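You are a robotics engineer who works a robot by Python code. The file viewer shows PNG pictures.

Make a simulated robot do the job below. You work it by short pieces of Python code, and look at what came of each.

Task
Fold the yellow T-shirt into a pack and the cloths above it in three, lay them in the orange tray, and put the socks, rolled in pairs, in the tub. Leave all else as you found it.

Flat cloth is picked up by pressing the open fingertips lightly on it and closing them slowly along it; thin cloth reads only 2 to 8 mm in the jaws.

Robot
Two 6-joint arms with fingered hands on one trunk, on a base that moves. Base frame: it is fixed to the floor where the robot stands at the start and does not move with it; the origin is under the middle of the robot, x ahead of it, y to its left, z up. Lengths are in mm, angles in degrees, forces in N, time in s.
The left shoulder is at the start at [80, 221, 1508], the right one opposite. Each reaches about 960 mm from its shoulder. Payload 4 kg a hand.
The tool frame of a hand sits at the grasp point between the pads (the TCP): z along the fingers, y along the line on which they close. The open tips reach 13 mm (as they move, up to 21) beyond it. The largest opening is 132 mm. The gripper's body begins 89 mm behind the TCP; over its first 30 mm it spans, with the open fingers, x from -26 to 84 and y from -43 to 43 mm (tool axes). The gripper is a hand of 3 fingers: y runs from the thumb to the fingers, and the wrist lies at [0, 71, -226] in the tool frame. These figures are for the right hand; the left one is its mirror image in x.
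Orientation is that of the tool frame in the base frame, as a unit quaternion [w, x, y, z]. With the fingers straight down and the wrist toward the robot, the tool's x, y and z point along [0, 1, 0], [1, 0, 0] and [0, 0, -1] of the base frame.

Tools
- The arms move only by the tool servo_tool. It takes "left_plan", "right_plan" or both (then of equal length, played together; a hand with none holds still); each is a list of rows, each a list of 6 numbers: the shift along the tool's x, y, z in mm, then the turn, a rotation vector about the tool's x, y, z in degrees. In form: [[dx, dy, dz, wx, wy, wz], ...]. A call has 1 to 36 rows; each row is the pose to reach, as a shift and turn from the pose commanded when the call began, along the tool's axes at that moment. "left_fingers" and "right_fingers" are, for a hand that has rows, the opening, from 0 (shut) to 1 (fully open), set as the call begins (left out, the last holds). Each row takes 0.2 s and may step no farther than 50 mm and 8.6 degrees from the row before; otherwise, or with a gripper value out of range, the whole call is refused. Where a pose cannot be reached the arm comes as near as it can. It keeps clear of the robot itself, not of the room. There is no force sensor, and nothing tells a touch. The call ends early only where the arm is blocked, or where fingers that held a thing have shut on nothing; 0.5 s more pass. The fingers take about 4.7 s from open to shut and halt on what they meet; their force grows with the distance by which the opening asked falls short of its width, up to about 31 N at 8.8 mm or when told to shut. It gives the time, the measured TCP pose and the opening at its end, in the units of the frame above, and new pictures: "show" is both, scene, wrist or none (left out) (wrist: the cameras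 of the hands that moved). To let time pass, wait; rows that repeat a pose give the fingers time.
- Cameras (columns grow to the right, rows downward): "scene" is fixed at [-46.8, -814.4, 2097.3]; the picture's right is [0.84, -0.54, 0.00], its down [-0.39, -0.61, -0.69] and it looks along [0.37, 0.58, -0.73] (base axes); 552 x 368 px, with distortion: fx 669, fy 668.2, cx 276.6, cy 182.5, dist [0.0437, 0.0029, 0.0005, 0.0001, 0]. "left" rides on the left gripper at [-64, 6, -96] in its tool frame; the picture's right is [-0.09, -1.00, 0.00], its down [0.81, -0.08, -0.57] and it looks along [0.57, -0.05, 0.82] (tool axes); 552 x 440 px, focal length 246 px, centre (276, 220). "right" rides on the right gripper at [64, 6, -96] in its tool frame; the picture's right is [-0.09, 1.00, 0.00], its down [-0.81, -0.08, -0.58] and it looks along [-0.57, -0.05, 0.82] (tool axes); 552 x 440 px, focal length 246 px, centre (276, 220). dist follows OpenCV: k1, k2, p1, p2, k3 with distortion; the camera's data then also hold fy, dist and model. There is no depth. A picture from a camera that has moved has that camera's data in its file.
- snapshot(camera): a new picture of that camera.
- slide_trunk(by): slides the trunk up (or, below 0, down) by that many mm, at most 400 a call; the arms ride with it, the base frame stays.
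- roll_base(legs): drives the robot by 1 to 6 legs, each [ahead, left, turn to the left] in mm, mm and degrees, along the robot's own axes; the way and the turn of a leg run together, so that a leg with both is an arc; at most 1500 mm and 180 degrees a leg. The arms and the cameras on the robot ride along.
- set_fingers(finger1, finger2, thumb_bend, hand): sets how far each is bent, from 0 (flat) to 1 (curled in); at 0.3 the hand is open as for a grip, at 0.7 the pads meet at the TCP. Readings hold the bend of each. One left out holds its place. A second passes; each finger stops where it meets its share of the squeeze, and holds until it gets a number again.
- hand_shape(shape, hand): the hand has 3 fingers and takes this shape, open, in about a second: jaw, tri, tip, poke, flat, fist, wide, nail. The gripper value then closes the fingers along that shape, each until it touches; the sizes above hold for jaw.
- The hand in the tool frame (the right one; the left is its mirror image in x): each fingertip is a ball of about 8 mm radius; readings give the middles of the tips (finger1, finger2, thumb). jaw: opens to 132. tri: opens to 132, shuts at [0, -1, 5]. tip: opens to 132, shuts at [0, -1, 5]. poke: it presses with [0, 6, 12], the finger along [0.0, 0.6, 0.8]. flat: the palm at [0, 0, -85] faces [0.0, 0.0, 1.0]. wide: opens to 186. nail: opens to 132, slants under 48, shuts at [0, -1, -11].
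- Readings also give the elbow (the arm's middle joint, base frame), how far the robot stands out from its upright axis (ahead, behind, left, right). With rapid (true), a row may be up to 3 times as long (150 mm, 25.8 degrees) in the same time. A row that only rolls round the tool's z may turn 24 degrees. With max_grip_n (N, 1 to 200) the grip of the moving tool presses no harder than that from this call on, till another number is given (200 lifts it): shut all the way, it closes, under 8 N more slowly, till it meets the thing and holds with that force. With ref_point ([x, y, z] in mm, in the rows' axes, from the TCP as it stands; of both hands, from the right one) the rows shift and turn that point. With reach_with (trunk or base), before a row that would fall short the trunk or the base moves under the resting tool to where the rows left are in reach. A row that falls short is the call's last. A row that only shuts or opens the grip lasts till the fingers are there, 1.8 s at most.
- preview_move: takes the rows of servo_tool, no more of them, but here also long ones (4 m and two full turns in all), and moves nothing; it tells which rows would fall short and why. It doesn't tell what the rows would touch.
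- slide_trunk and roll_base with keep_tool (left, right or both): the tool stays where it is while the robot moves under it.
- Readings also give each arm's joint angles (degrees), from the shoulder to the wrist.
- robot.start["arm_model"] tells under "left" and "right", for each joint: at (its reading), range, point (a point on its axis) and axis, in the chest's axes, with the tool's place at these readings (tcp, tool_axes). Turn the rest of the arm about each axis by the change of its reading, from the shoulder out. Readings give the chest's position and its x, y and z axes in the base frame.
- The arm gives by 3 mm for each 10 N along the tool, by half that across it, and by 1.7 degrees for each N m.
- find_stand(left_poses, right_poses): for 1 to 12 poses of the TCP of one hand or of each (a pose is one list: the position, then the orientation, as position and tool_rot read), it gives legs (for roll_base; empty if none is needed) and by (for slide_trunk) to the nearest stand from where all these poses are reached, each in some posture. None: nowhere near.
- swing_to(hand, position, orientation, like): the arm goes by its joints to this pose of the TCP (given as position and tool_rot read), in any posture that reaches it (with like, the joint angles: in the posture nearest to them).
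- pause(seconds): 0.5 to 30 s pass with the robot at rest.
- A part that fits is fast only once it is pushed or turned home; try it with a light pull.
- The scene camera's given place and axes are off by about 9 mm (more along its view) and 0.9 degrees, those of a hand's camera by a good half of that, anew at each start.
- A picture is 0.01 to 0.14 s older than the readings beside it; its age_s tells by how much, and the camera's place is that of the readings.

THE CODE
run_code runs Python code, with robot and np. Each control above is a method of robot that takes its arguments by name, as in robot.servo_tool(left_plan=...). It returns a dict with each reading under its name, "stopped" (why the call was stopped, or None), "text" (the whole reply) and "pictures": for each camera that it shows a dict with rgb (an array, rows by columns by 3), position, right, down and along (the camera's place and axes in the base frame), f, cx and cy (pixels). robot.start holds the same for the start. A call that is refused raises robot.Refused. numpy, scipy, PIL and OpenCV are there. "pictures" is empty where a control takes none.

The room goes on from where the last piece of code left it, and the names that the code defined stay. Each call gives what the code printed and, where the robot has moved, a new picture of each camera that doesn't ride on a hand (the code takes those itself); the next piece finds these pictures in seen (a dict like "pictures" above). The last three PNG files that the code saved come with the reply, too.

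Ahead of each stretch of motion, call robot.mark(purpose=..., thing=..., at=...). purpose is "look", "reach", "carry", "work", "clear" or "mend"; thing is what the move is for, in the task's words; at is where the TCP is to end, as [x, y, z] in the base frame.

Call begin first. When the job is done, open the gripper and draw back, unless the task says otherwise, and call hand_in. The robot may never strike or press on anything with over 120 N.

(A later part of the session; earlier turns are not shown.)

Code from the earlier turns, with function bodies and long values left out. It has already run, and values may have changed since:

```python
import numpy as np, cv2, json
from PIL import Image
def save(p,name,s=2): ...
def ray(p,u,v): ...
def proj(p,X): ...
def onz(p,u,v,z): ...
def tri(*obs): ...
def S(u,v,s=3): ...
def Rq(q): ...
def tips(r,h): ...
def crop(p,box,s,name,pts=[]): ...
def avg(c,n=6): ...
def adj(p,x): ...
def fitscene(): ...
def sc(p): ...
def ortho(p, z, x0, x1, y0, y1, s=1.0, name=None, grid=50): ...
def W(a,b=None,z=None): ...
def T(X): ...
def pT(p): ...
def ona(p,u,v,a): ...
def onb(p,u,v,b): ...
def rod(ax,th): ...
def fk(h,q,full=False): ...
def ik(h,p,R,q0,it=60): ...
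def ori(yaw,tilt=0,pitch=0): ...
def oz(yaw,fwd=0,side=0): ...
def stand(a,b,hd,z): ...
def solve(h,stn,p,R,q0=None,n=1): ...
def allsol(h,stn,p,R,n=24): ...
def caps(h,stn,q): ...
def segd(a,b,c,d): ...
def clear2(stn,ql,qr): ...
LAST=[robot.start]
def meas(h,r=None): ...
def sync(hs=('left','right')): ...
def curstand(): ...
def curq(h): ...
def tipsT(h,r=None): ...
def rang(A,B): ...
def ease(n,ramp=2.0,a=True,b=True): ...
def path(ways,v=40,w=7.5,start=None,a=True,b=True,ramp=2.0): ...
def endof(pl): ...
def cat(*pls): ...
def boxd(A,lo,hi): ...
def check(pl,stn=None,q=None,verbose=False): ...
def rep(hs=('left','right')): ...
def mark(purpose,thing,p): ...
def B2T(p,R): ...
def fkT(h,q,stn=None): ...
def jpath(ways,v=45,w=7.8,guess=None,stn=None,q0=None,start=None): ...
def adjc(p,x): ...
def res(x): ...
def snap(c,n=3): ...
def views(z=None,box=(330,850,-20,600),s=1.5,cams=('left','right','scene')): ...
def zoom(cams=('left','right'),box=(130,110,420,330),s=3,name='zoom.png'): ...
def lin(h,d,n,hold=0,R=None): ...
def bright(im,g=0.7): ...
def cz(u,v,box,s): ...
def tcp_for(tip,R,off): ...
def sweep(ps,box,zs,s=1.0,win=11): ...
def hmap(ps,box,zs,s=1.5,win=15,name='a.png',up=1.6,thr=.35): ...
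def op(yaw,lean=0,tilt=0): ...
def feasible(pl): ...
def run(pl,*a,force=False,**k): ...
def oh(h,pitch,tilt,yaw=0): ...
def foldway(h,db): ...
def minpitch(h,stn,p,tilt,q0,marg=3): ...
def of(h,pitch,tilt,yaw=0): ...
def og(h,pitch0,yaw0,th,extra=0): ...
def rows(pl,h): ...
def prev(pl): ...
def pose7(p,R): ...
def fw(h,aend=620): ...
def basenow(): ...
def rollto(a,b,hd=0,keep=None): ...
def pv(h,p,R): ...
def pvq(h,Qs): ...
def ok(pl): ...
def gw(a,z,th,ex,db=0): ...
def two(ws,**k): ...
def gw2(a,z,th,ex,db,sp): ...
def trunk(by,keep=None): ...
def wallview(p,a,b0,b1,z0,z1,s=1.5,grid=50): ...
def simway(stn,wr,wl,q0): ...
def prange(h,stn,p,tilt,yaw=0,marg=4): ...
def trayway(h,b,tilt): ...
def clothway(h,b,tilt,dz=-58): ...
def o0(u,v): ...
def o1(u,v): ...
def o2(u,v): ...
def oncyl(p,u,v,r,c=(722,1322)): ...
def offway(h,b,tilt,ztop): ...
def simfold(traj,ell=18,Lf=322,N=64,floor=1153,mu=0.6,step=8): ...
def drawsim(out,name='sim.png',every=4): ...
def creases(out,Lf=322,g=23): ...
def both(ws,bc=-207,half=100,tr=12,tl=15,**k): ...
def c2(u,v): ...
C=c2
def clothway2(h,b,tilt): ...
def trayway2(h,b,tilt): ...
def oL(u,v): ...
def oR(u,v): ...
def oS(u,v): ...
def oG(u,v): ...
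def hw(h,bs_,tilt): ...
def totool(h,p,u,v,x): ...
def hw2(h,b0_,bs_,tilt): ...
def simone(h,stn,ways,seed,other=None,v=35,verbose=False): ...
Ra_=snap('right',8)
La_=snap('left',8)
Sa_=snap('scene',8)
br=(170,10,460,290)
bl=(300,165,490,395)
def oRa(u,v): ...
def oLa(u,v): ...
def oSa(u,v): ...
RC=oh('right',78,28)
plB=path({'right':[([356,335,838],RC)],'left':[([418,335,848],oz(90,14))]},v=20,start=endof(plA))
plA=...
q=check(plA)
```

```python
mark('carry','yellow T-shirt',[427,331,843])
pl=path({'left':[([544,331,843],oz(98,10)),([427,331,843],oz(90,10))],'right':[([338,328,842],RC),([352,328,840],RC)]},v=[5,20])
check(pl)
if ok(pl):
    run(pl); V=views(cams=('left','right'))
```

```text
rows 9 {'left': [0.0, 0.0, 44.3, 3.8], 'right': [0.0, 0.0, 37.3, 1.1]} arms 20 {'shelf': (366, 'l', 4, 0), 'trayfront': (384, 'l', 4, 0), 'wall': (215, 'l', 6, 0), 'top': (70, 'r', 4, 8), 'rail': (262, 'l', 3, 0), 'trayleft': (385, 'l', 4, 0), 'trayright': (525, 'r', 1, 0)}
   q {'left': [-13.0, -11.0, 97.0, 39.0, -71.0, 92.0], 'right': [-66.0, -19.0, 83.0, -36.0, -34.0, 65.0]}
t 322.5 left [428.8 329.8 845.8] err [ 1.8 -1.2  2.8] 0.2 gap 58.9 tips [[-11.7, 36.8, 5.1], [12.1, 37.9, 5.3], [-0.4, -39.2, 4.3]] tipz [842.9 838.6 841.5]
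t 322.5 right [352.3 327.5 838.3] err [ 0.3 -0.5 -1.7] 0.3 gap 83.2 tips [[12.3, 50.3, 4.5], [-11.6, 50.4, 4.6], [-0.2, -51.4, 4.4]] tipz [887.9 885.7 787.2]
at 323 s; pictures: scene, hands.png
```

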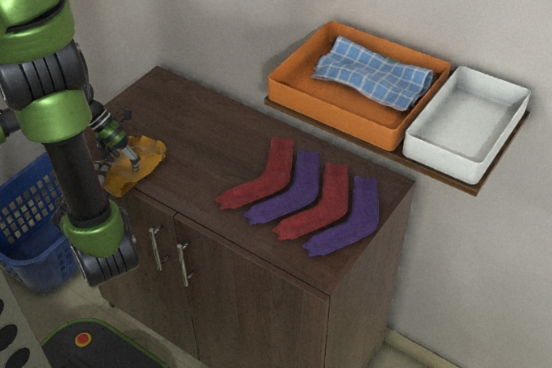

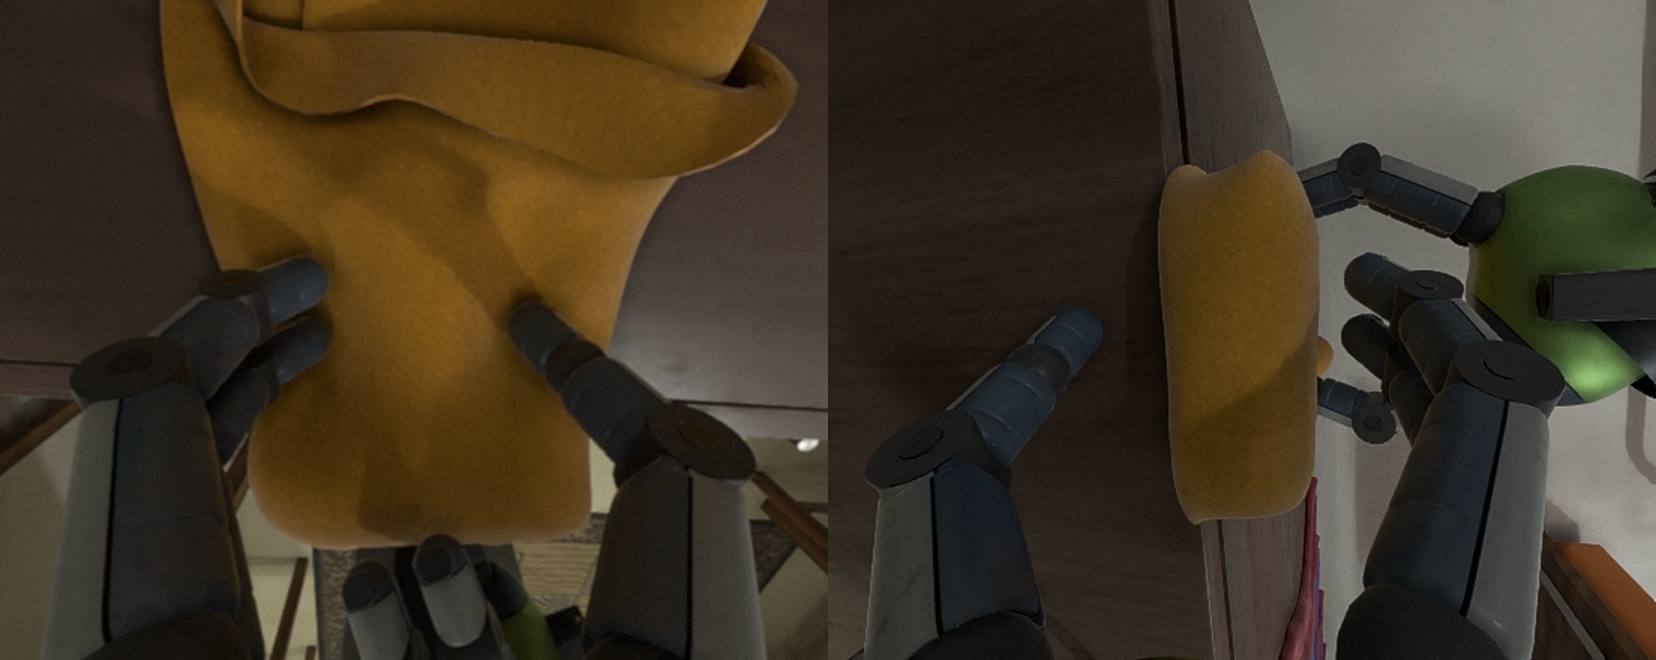

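```python
L_=V['left']; R_=V['right']
print('edge L',[onz(L_,*C(u,v),820).round().tolist() for u,v in ((20,393),(800,438))],'groove',[onz(L_,*C(u,v),820).round().tolist() for u,v in ((20,362),(800,408))])
for z in (835,845,855): print(z,[onz(L_,*C(u,v),z).round().tolist() for u,v in ((270,520),(400,547),(570,530))])
print('edge R',[onz(R_,*C(u,v),820).round().tolist() for u,v in ((1158,50),(1203,560))])
for a in (335,345,355,365): print(a,[ona(R_,*C(u,v),a).round().tolist() for u,v in ((1160,230),(1170,450),(1318,250),(1312,470),(1240,165),(1250,518))])
print(tipsT('right').round())
```

```text
edge L [[372.0, 495.0, 820.0], [374.0, 146.0, 820.0]] groove [[388.0, 490.0, 820.0], [391.0, 155.0, 820.0]]
835 [[320.0, 389.0, 835.0], [305.0, 328.0, 835.0], [323.0, 248.0, 835.0]]
845 [[333.0, 385.0, 845.0], [320.0, 329.0, 845.0], [336.0, 255.0, 845.0]]
855 [[347.0, 380.0, 855.0], [334.0, 329.0, 855.0], [349.0, 263.0, 855.0]]
edge R [[366.0, 424.0, 820.0], [362.0, 235.0, 820.0]]
335 [[335.0, 358.0, 829.0], [335.0, 293.0, 825.0], [335.0, 348.0, 872.0], [335.0, 289.0, 867.0], [335.0, 372.0, 853.0], [335.0, 273.0, 848.0]]
345 [[345.0, 360.0, 824.0], [345.0, 288.0, 819.0], [345.0, 349.0, 872.0], [345.0, 284.0, 866.0], [345.0, 375.0, 851.0], [345.0, 266.0, 846.0]]
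355 [[355.0, 362.0, 819.0], [355.0, 283.0, 814.0], [355.0, 350.0, 871.0], [355.0, 278.0, 865.0], [355.0, 378.0, 849.0], [355.0, 259.0, 843.0]]
365 [[365.0, 363.0, 814.0], [365.0, 278.0, 809.0], [365.0, 351.0, 871.0], [365.0, 273.0, 864.0], [365.0, 381.0, 846.0], [365.0, 252.0, 840.0]]
[[361. 340. 888.]
 [372. 319. 886.]
 [346. 329. 787.]]
at 323 s; pictures: none, as the robot has not moved
```

```python
mark('reach','yellow T-shirt',[353,326,838])
run({'right':lin('right',[1,-2,-2],1,1)},fr=0)
mark('work','yellow T-shirt',[595,335,843])
pl=path({'left':[([440,331,849],oz(90,10)),([480,332,846],oz(90,8)),([530,334,843],oz(90,6)),([600,335,843],oz(90,6)),([625,340,880],oz(90,10))]},v=[12,18,18,18,25])
check(pl)
if ok(pl):
    run(pl); V=views()
```

```text
t 323.8 right [353.2 324.9 836.8] err [ 0.2 -1.1 -1.2] 0.3 gap 56.0 tips [[12.4, 35.9, 4.8], [-11.3, 36.4, 4.4], [-0.6, -37.3, 4.4]] tipz [872.3 870.5 799.4]
rows 14 {'left': [0.0, 0.0, 39.3, 4.3]} arms 26 {'shelf': (362, 'l', 4, 13), 'trayfront': (381, 'l', 4, 13), 'wall': (133, 'l', 6, 13), 'top': (92, 'l', 4, 6), 'rail': (179, 'l', 3, 13), 'trayleft': (378, 'l', 4, 13), 'trayright': (669, 'l', 4, 13)}
   q {'left': [-7.0, 20.0, 67.0, 40.0, -75.0, 87.0]}
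t 328.1 left [625.1 339.9 879.4] err [ 0.1 -0.1 -0.6] 0.2 gap 59.2 tips [[-11.7, 36.8, 5.1], [12.1, 37.9, 5.3], [-0.4, -39.2, 4.3]] tipz [876.3 872.1 875.3]
at 328 s; pictures: scene, hands.png, top.png
```

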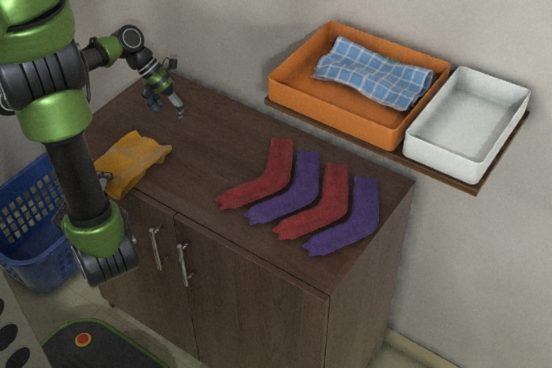

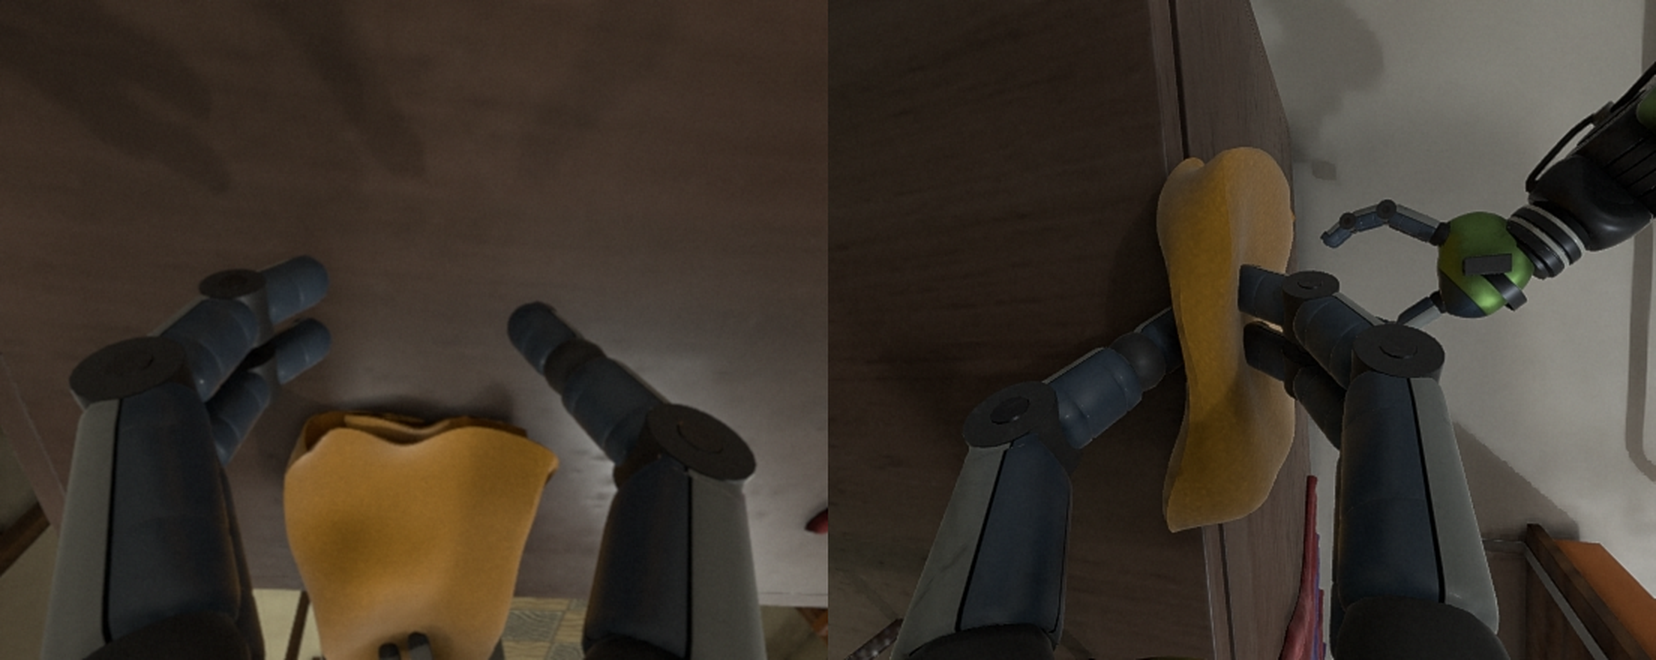

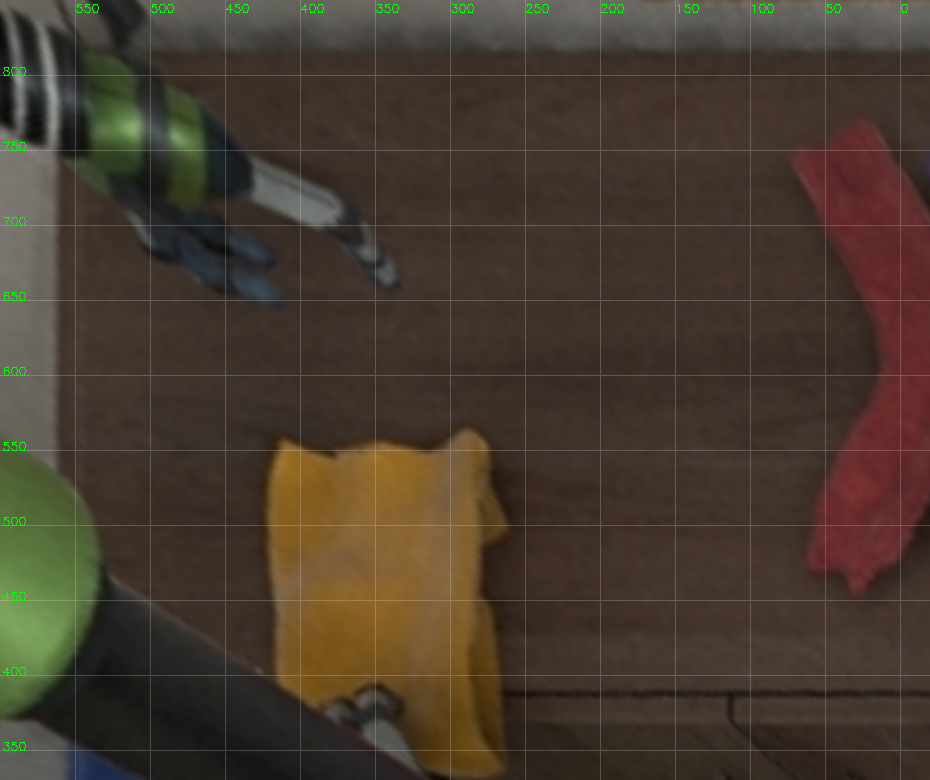

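```python
rep(['right'])
pl=path({'right':[([362,325,875],oh('right',74,28)),([420,322,980],oh('right',68,28)),([480,300,1100],oh('right',68,28))],
         'left':[([630,400,915],oz(88,14)),([625,500,965],oz(80,22)),([600,580,1010],oz(70,28))]},v=[22,34,36])
check(pl)
if ok(pl):
    mark('carry','yellow T-shirt',[480,300,1185]); run(pl); trunk(1585-LAST[0]['chest position'][2]); V=views(cams=('left','right'))
    Sc=snap('scene',6); Image.fromarray(bright(crop(Sc,(40,20,220,200),5,'a.png'),0.7)).save('a.png')
```

```text
t 328.1 right [353.8 325.  837.2] err [ 0.8 -1.  -0.8] 0.4 gap 12.2 tips [[12.1, 11.7, 3.8], [-12.3, 11.5, 4.7], [-0.6, -11.2, 1.8]] tipz [849.1 846.5 825.9]
rows 12 {'right': [0.0, 0.0, 19.4, 8.7], 'left': [0.0, 0.0, 6.1, 4.7]} arms 131 {'shelf': (266, 'r', 3, 11), 'trayfront': (264, 'r', 3, 11), 'wall': (133, 'l', 6, 1), 'top': (69, 'r', 4, 0), 'rail': (142, 'l', 3, 7), 'trayleft': (268, 'r', 3, 11), 'trayright': (527, 'r', 3, 11)}
   q {'right': [-35.0, -12.0, 128.0, 5.0, -84.0, 12.0], 'left': [22.0, 13.0, 96.0, 41.0, -109.0, 53.0]}
t 331.2 right [ 480.4  300.3 1098.9] err [ 0.4  0.3 -1.1] 0.4 gap 12.2 tips [[12.6, 11.4, 4.4], [-12.3, 10.1, 4.7], [-0.6, -11.2, 1.8]] tipz [1110.2 1104.6 1087.8]
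t 331.2 left [ 600.3  580.2 1009.1] err [ 0.3  0.2 -0.9] 0.1 gap 59.2 tips [[-11.7, 36.8, 5.1], [12.1, 37.9, 5.3], [-0.4, -39.2, 4.3]] tipz [1015.7 1005.2  999.2]
chest 1585.0 None
at 333 s; pictures: scene, hands.png, a.png
```

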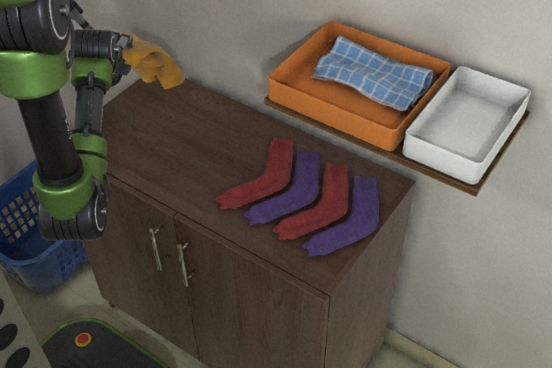

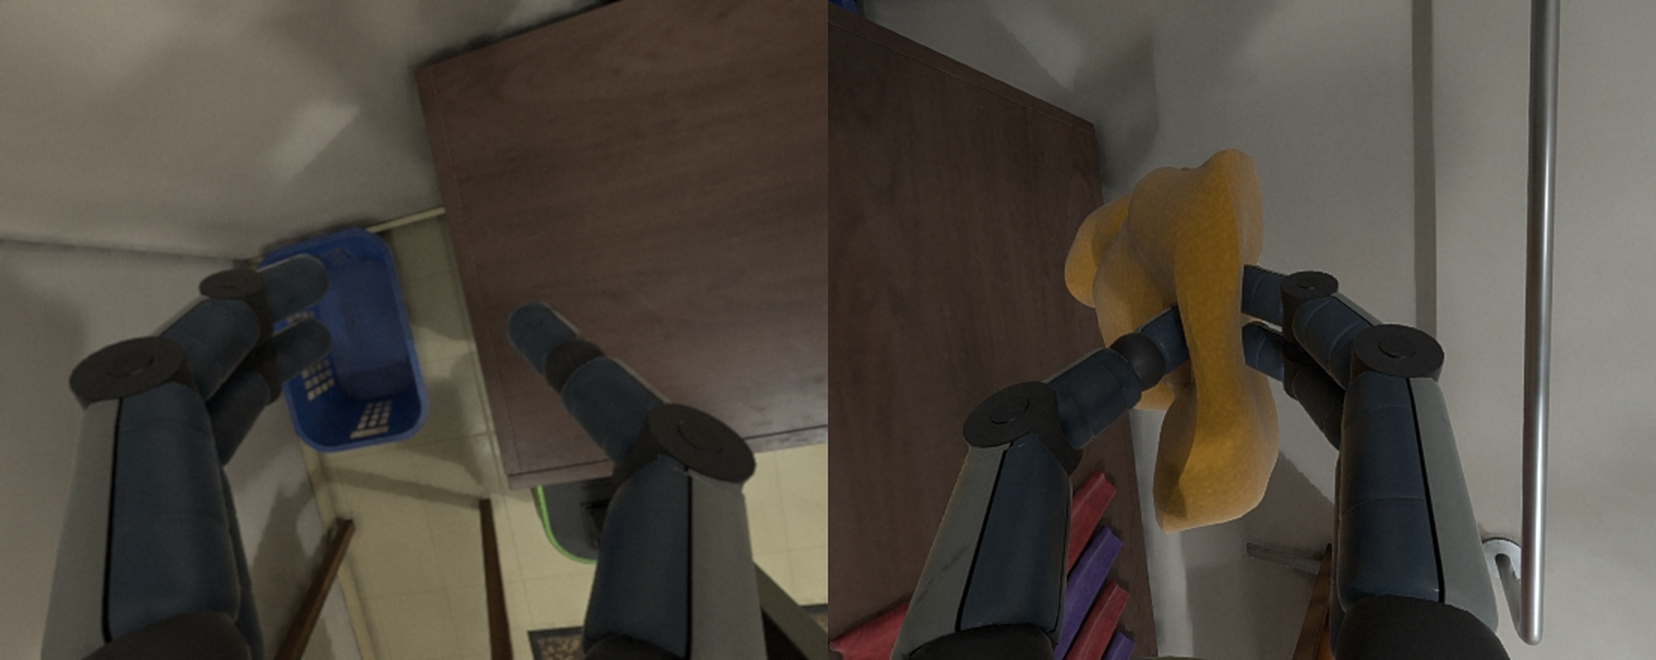

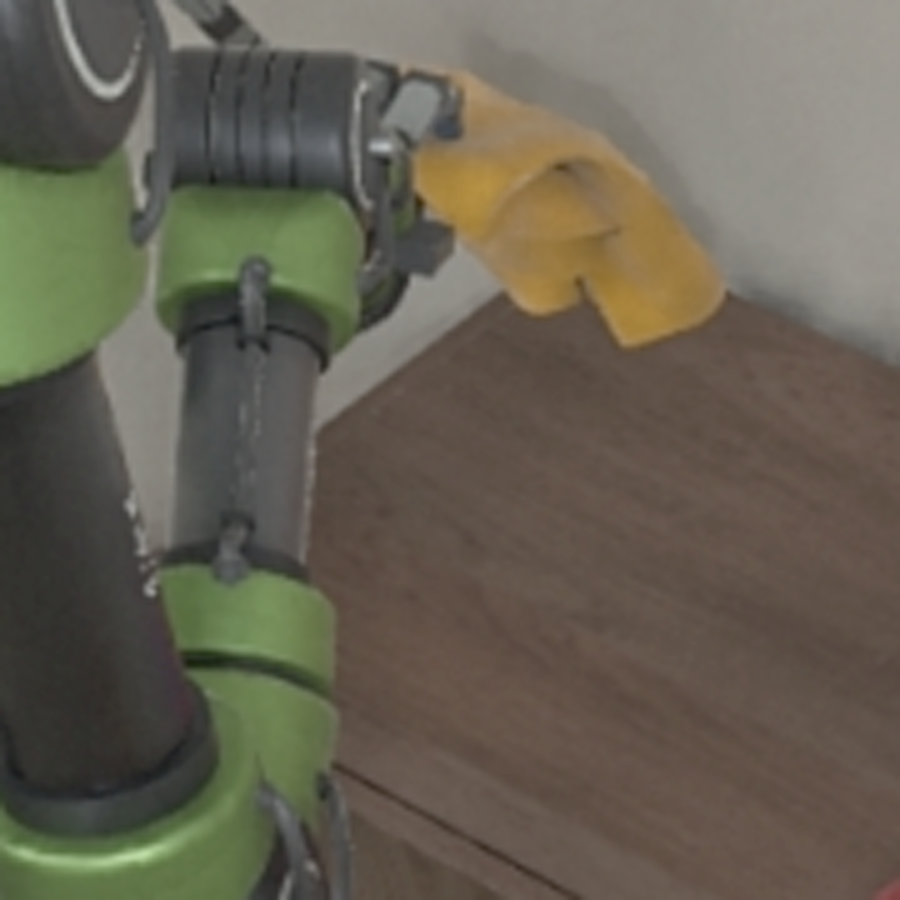

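```python
bq=(40,20,220,200); P,Rr=meas('right'); print(P)
for nm,uv,b_ in (('hem right',(625,348),250),('hem right top',(728,290),275),('hem r',(728,290),255),('bottom half',(540,315),245),('crease right',(415,160),235),('top far',(600,135),385)):
    X=onb(Sc,*cz(*uv,bq,5),b_); print(nm,X.round(),(X-P).round(),round(np.linalg.norm((X-P)[[0,2]])))
Image.fromarray(bright(crop(Sc,(110,20,200,100),11,'a.png'),0.7)).save('a.png')
Image.fromarray(bright(crop(snap('right',6),(140,80,330,370),4,'b.png'),0.6)).save('b.png')
```

```text
[ 480.3  299.8 1182.7]
hem right [ 542.  250. 1049.] [  62.  -50. -134.] 148
hem right top [ 644.  275. 1008.] [ 164.  -25. -175.] 240
hem r [ 624.  255. 1029.] [ 144.  -45. -153.] 210
bottom half [ 488.  245. 1107.] [  7. -55. -76.] 76
crease right [ 426.  235. 1237.] [-54. -65.  54.] 77
top far [ 676.  385. 1043.] [ 196.   85. -140.] 241
at 333 s; pictures: a.png, b.png
```

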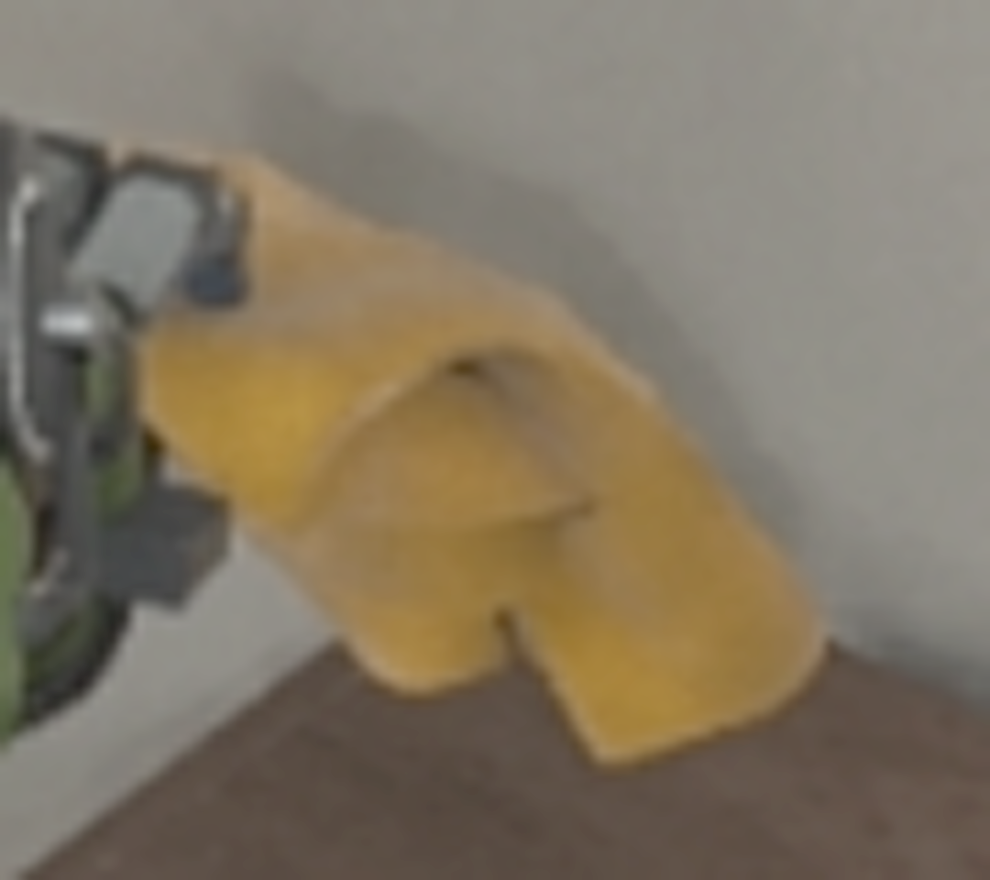

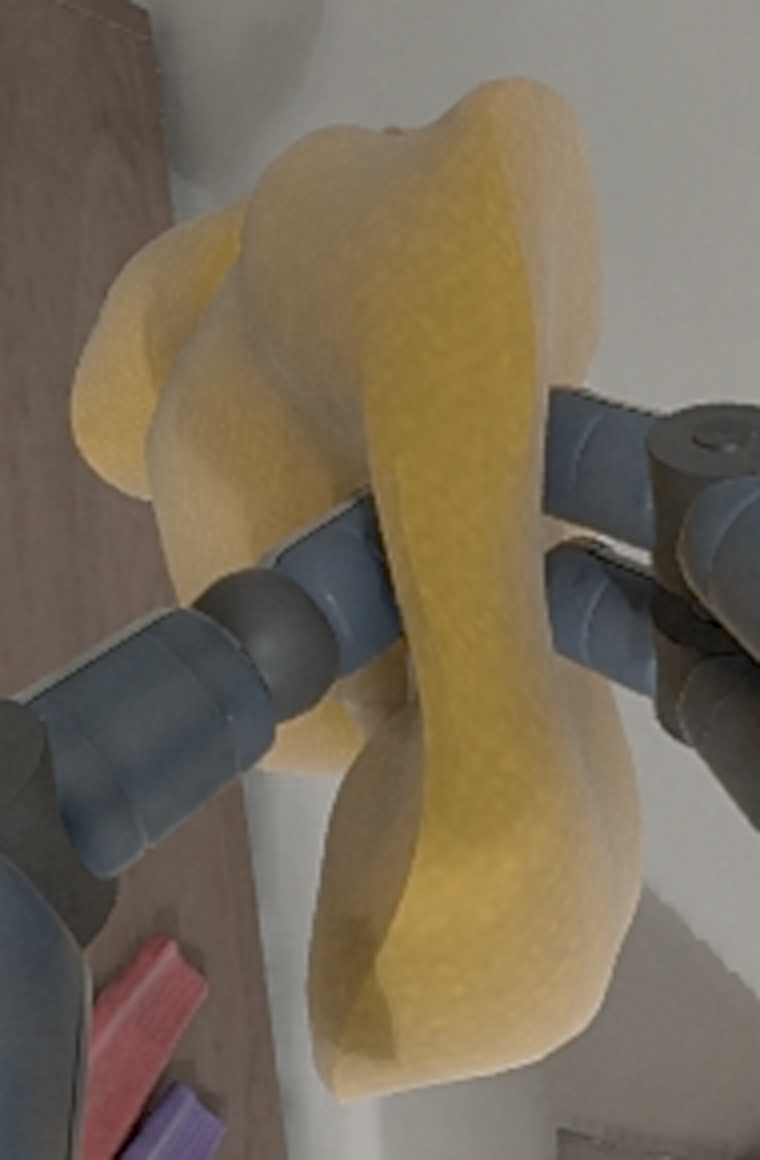

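```python
pl=path({'right':[([492,220,1295],oh('right',76,28,-15)),([535,65,1390],oh('right',82,28,-55)),([612,-100,1400],oh('right',80,28,-84)),([632,-185,1350],oh('right',76,28,-90))]},v=[36,36,34,24])
q=check(pl)
pl2=path({'right':[([632,-195,1295],oh('right',72,28,-90)),([632,-150,1215],oh('right',48,28,-90))]},v=20,start=endof(pl)); check(pl2,q=q)
if ok(pl):
    mark('carry','yellow T-shirt',[632,-185,1350]); run(pl); V=views(cams=('right',))
    Sc=snap('scene',6); bt=(250,0,470,160); Image.fromarray(bright(crop(Sc,bt,6,'a.png'),0.75)).save('a.png')
```

```text
rows 21 {'right': [0.0, 0.0, 0.0, 6.1]} arms 181 {'shelf': (166, 'r', 5, 20), 'trayfront': (119, 'r', 4, 20), 'wall': (163, 'r', 6, 20), 'top': (367, 'r', 4, 0), 'rail': (88, 'r', 6, 19), 'trayleft': (121, 'r', 4, 20), 'trayright': (201, 'r', 5, 20)}
   q {'right': [5.0, 22.0, 113.0, -29.0, -106.0, 44.0]}
rows 9 {'right': [0.0, 0.0, 10.4, 5.7]} arms 322 {'shelf': (39, 'r', 5, 8), 'trayfront': (25, 'r', 5, 8), 'wall': (163, 'r', 6, 8), 'top': (375, 'r', 1, 5), 'rail': (74, 'r', 6, 8), 'trayleft': (27, 'r', 5, 8), 'trayright': (158, 'r', 5, 4)}
   q {'right': [10.0, 17.0, 108.0, -0.0, -103.0, 59.0]}
PREVIEW right hand would fall short: row 7, 8 (row 7: joint 3 at its end (1 is at the shoulder); short by 13.0 mm and 2.0 degrees; another posture of the arm reaches the last pose; with reach_with the robot looks for a place from which the rows are in reach)
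right fingertips at the last pose, as now bent (base frame): [[666.0, 88.0, 1362.0], [652.0, 69.0, 1359.0], [655.0, 85.0, 1339.0]]
at 333 s; pictures: scene
```

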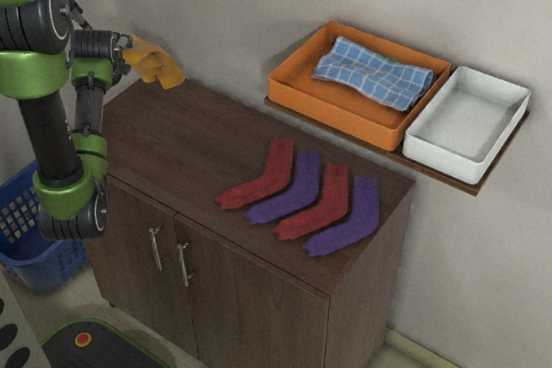

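```python
pl=path({'right':[([530,250,1300],oh('right',77,28,-25)),([580,115,1390],oh('right',84,28,-58)),([622,-80,1395],oh('right',80,28,-84)),([632,-185,1355],oh('right',76,28,-90))]},v=[36,36,34,24])
q=check(pl)
if ok(pl):
    mark('carry','yellow T-shirt',[632,-185,1355]); run(pl); V=views(cams=('right',))
    Sc=snap('scene',6); bt=(250,0,470,160); Image.fromarray(bright(crop(Sc,bt,6,'a.png'),0.75)).save('a.png')
```

```text
rows 21 {'right': [0.0, 0.0, 2.0, 5.8]} arms 177 {'shelf': (171, 'r', 5, 20), 'trayfront': (124, 'r', 4, 20), 'wall': (163, 'r', 6, 20), 'top': (368, 'r', 4, 0), 'rail': (86, 'r', 5, 13), 'trayleft': (126, 'r', 4, 20), 'trayright': (204, 'r', 5, 20)}
   q {'right': [5.0, 22.0, 114.0, -29.0, -106.0, 44.0]}
t 338.1 right [ 634.1 -184.4 1355.4] err [2.1 0.6 0.4] 0.4 gap 12.5 tips [[12.6, 11.4, 4.4], [-11.6, 11.5, 4.7], [-0.1, -11.1, 1.0]] tipz [1366.9 1364.3 1344.4]
at 339 s; pictures: scene, hands.png, a.png
```

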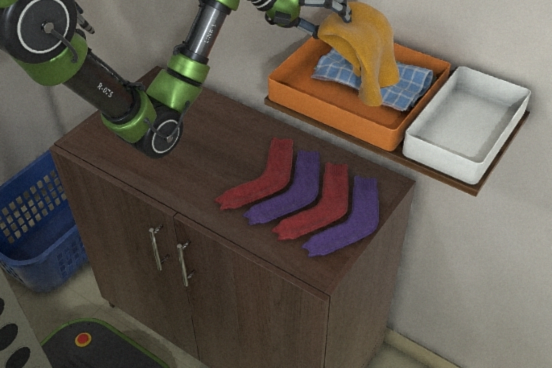

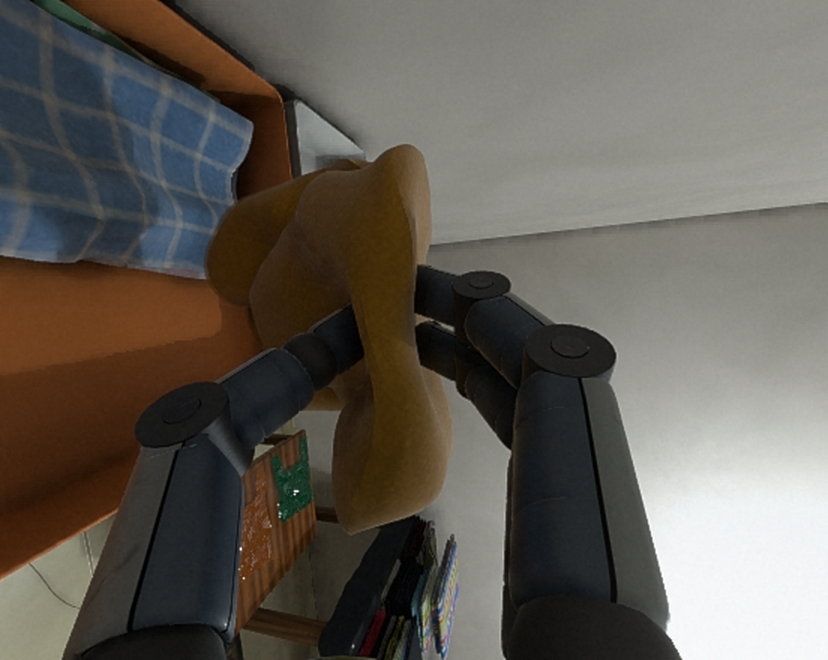

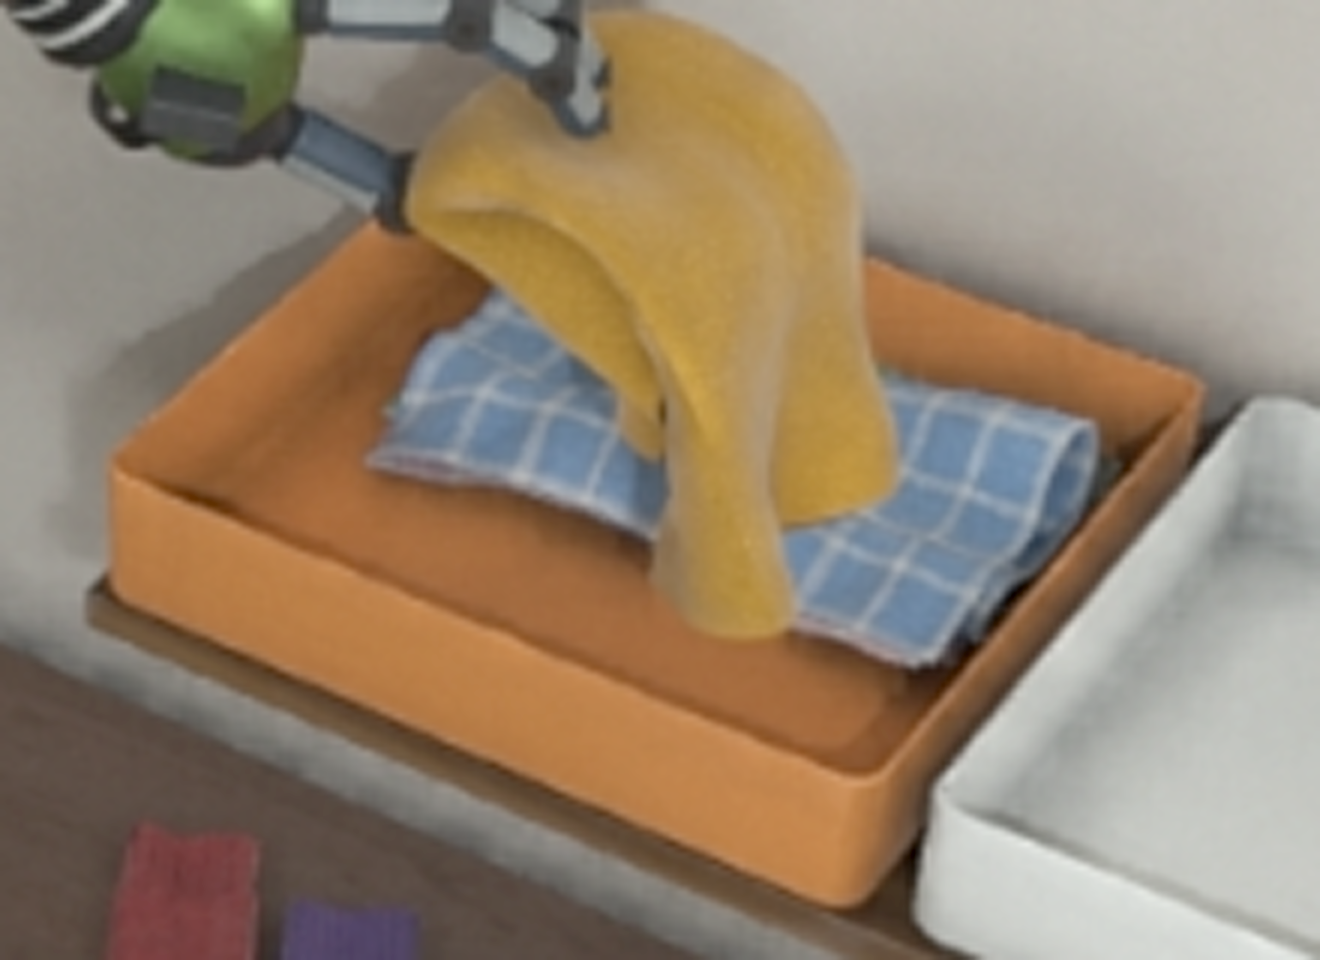

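```python
R_=V['right']
for uv in ((740,637),(655,590),(790,610),(660,455)): print(uv,[ona(Sc,*cz(*uv,bt,6),a).round().tolist() for a in (565,585,605)])
for uv in ((785,528),(850,512),(897,470)): print(uv,[ona(Sc,*cz(*uv,bt,6),a).round().tolist() for a in (650,675,700)])
print('far',tri((R_,*C(206,265)),(Sc,*cz(850,512,bt,6))),tri((R_,*C(240,303)),(Sc,*cz(800,525,bt,6))))
print('near',tri((R_,*C(310,409)),(Sc,*cz(700,625,bt,6))))
print('crease near',tri((R_,*C(350,533)),(Sc,*cz(410,215,bt,6))))
```

```text
(740, 637) [[565.0, -303.0, 1240.0], [585.0, -294.0, 1221.0], [605.0, -285.0, 1203.0]]
(655, 590) [[565.0, -271.0, 1245.0], [585.0, -261.0, 1226.0], [605.0, -251.0, 1208.0]]
(790, 610) [[565.0, -319.0, 1259.0], [585.0, -311.0, 1241.0], [605.0, -302.0, 1223.0]]
(660, 455) [[565.0, -268.0, 1299.0], [585.0, -258.0, 1282.0], [605.0, -248.0, 1265.0]]
(785, 528) [[650.0, -276.0, 1216.0], [675.0, -265.0, 1195.0], [700.0, -254.0, 1173.0]]
(850, 512) [[650.0, -299.0, 1233.0], [675.0, -289.0, 1212.0], [700.0, -278.0, 1191.0]]
(897, 470) [[650.0, -314.0, 1257.0], [675.0, -304.0, 1237.0], [700.0, -293.0, 1216.0]]
far (array([ 679.1, -279. , 1196.9]), [10.4, 10.4]) (array([ 648.2, -278.5, 1215.9]), [4.9, 4.9])
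near (array([ 562.5, -292.8, 1244.2]), [3.6, 3.6])
crease near (array([ 575.2, -164.1, 1344.3]), [0.9, 0.9])
at 339 s; pictures: none, as the robot has not moved
```

```python
pl=path({'right':[([636,-214,1328],oh('right',76,28,-90)),([636,-192,1290],oh('right',70,28,-90)),([636,-170,1255],oh('right',58,28,-90)),([636,-150,1228],oh('right',47,28,-90))]},v=18)
check(pl)
if ok(pl):
    mark('carry','yellow T-shirt',[636,-150,1228]); run(pl); V=views(cams=('right',))
    Sc=snap('scene',6); Image.fromarray(bright(crop(Sc,bt,6,'a.png'),0.75)).save('a.png')
```

```text
rows 11 {'right': [0.0, 0.0, 9.4, 5.2]} arms 322 {'shelf': (52, 'r', 5, 10), 'trayfront': (37, 'r', 5, 10), 'wall': (159, 'r', 6, 10), 'top': (376, 'r', 1, 8), 'rail': (73, 'r', 6, 10), 'trayleft': (38, 'r', 5, 10), 'trayright': (161, 'r', 5, 3)}
   q {'right': [10.0, 18.0, 108.0, 1.0, -105.0, 60.0]}
t 341.8 right [ 637.8 -150.1 1228.4] err [ 1.8 -0.1  0.4] 0.5 gap 12.5 tips [[12.6, 11.4, 4.4], [-11.7, 10.2, 4.5], [-0.4, -10.9, 2.3]] tipz [1238.  1229.5 1218.9]
at 342 s; pictures: scene, hands.png, a.png
```

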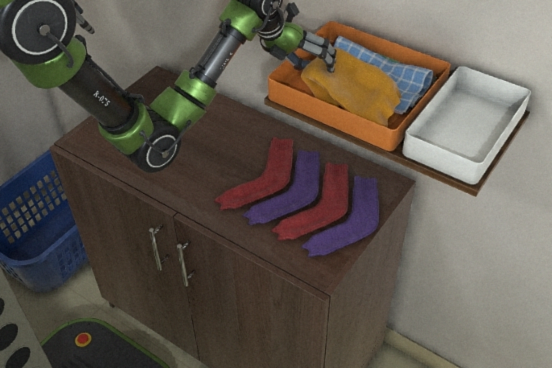

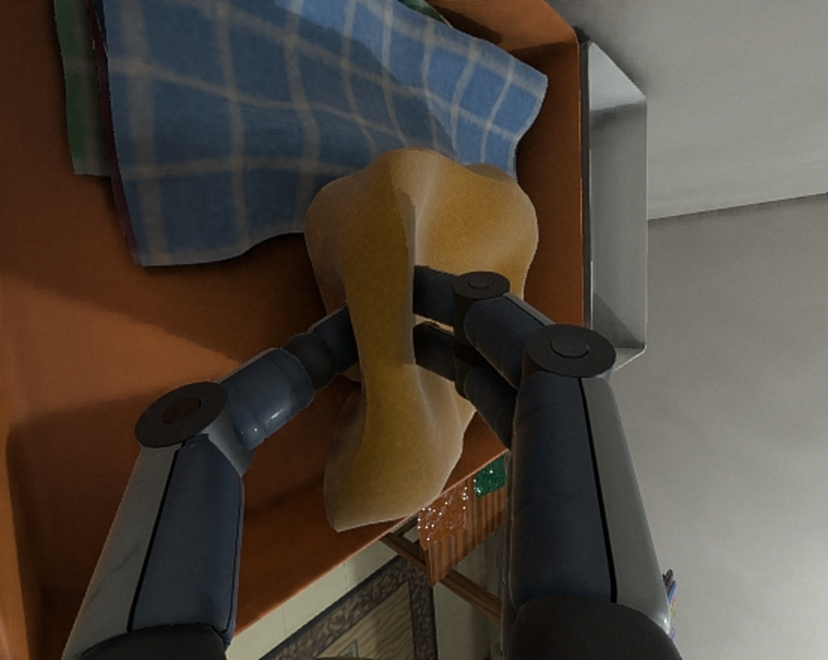

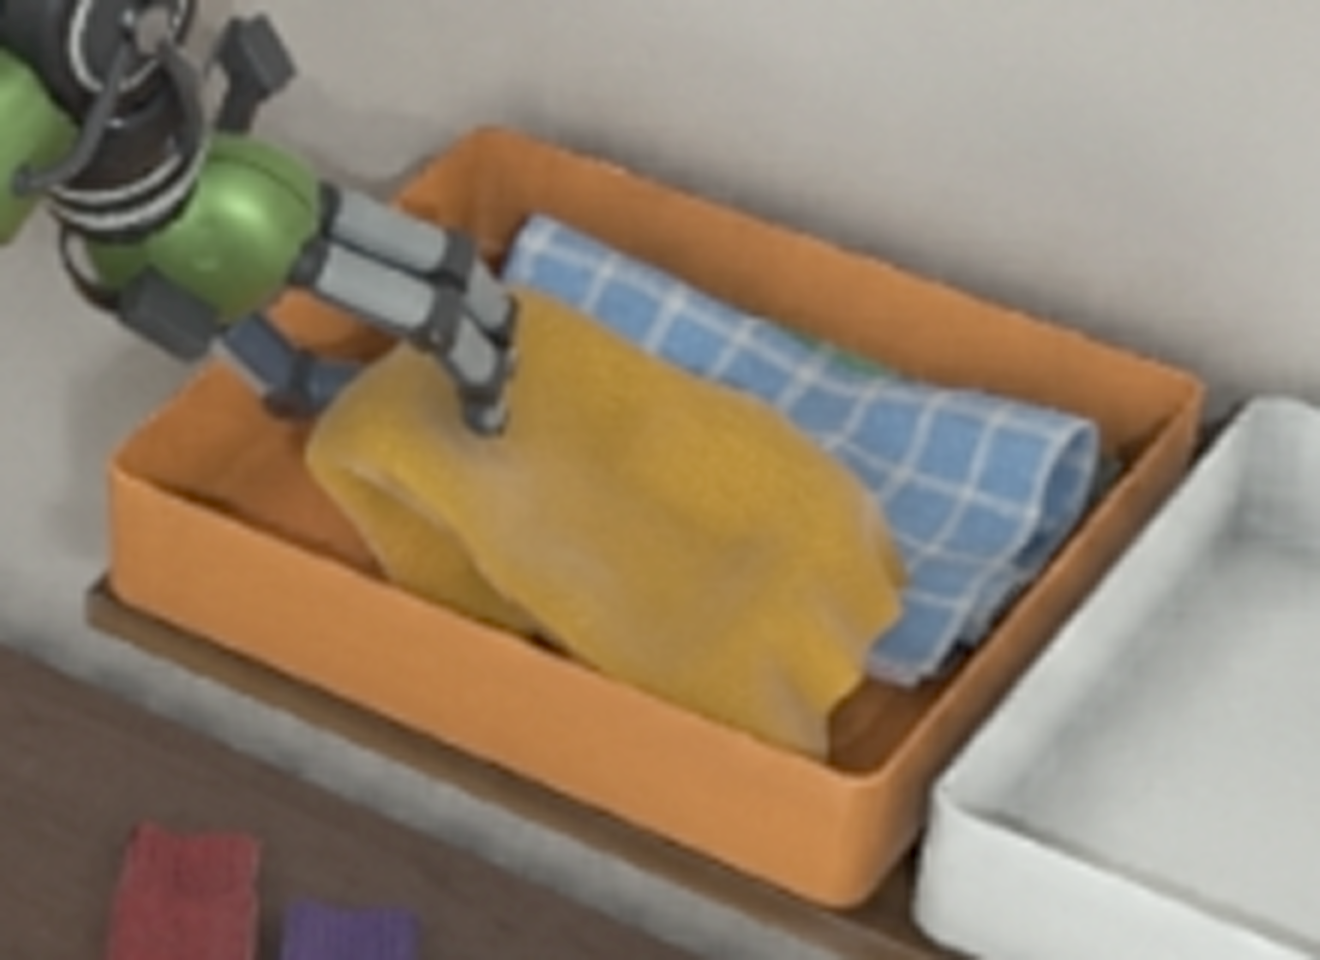

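```python
mark('clear','yellow T-shirt',[615,-70,1290])
run({'right':lin('right',[0,0,0],1,0)},fr=0.29)
pl=path({'right':[([636,-136,1240],oh('right',45,28,-90)),([634,-108,1252],oh('right',46,28,-90)),([615,-70,1290],oh('right',52,28,-85))]},v=[10,14,22])
check(pl)
if ok(pl):
    run(pl); V=views(cams=('right',))
    Sc=snap('scene',6); Image.fromarray(bright(crop(Sc,bt,6,'a.png'),0.75)).save('a.png')
```

```text
t 343.0 right [ 637.7 -149.6 1228.6] err [1.7 0.4 0.6] 0.4 gap 40.0 tips [[12.1, 28.2, 4.0], [-11.3, 27.9, 5.3], [0.7, -28.9, 4.4]] tipz [1250.6 1242.2 1205. ]
rows 8 {'right': [2.7, 0.7, 0.0, 3.1]} arms 322 {'shelf': (55, 'r', 5, 0), 'trayfront': (39, 'r', 5, 0), 'wall': (159, 'r', 6, 1), 'top': (375, 'r', 1, 7), 'rail': (47, 'r', 6, 4), 'trayleft': (28, 'r', 5, 4), 'trayright': (188, 'r', 5, 0)}
   q {'right': [-1.0, 18.0, 119.0, -7.0, -115.0, 60.0]}
Traceback (most recent call last):
  File "code173", line 7, in <module>
    run(pl); V=views(cams=('right',))
    ~~~^^^^
  File "code44", line 15, in run
    if bad and not force: raise RuntimeError('unreachable %s'%bad)
                          ^^^^^^^^^^^^^^^^^^^^^^^^^^^^^^^^^^^^^^^^
RuntimeError: unreachable [('right', 7, 3, 1)]
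at 343 s; pictures: scene
```

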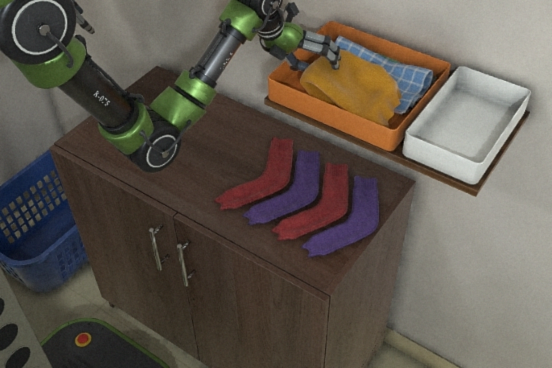

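```python
pl=path({'right':[([636,-136,1241],oh('right',46,28,-90)),([634,-108,1255],oh('right',48,30,-90)),([612,-72,1285],oh('right',54,34,-84))]},v=[10,14,22])
check(pl)
if ok(pl):
    run(pl); V=views(cams=('right',))
    Sc=snap('scene',6); Image.fromarray(bright(crop(Sc,bt,6,'a.png'),0.75)).save('a.png')
```

```text
rows 8 {'right': [0.0, 0.0, 4.8, 4.3]} arms 322 {'shelf': (55, 'r', 5, 0), 'trayfront': (39, 'r', 5, 0), 'wall': (159, 'r', 6, 1), 'top': (373, 'r', 1, 6), 'rail': (50, 'r', 6, 4), 'trayleft': (30, 'r', 5, 4), 'trayright': (188, 'r', 5, 0)}
   q {'right': [1.0, 14.0, 123.0, -5.0, -110.0, 54.0]}
t 345.3 right [ 613.5  -71.9 1285.1] err [1.5 0.1 0.1] 0.4 gap 39.7 tips [[12.1, 28.2, 4.0], [-11.6, 26.8, 5.6], [0.7, -28.9, 4.4]] tipz [1309.9 1300.3 1259.8]
at 345 s; pictures: scene, hands.png, a.png
```

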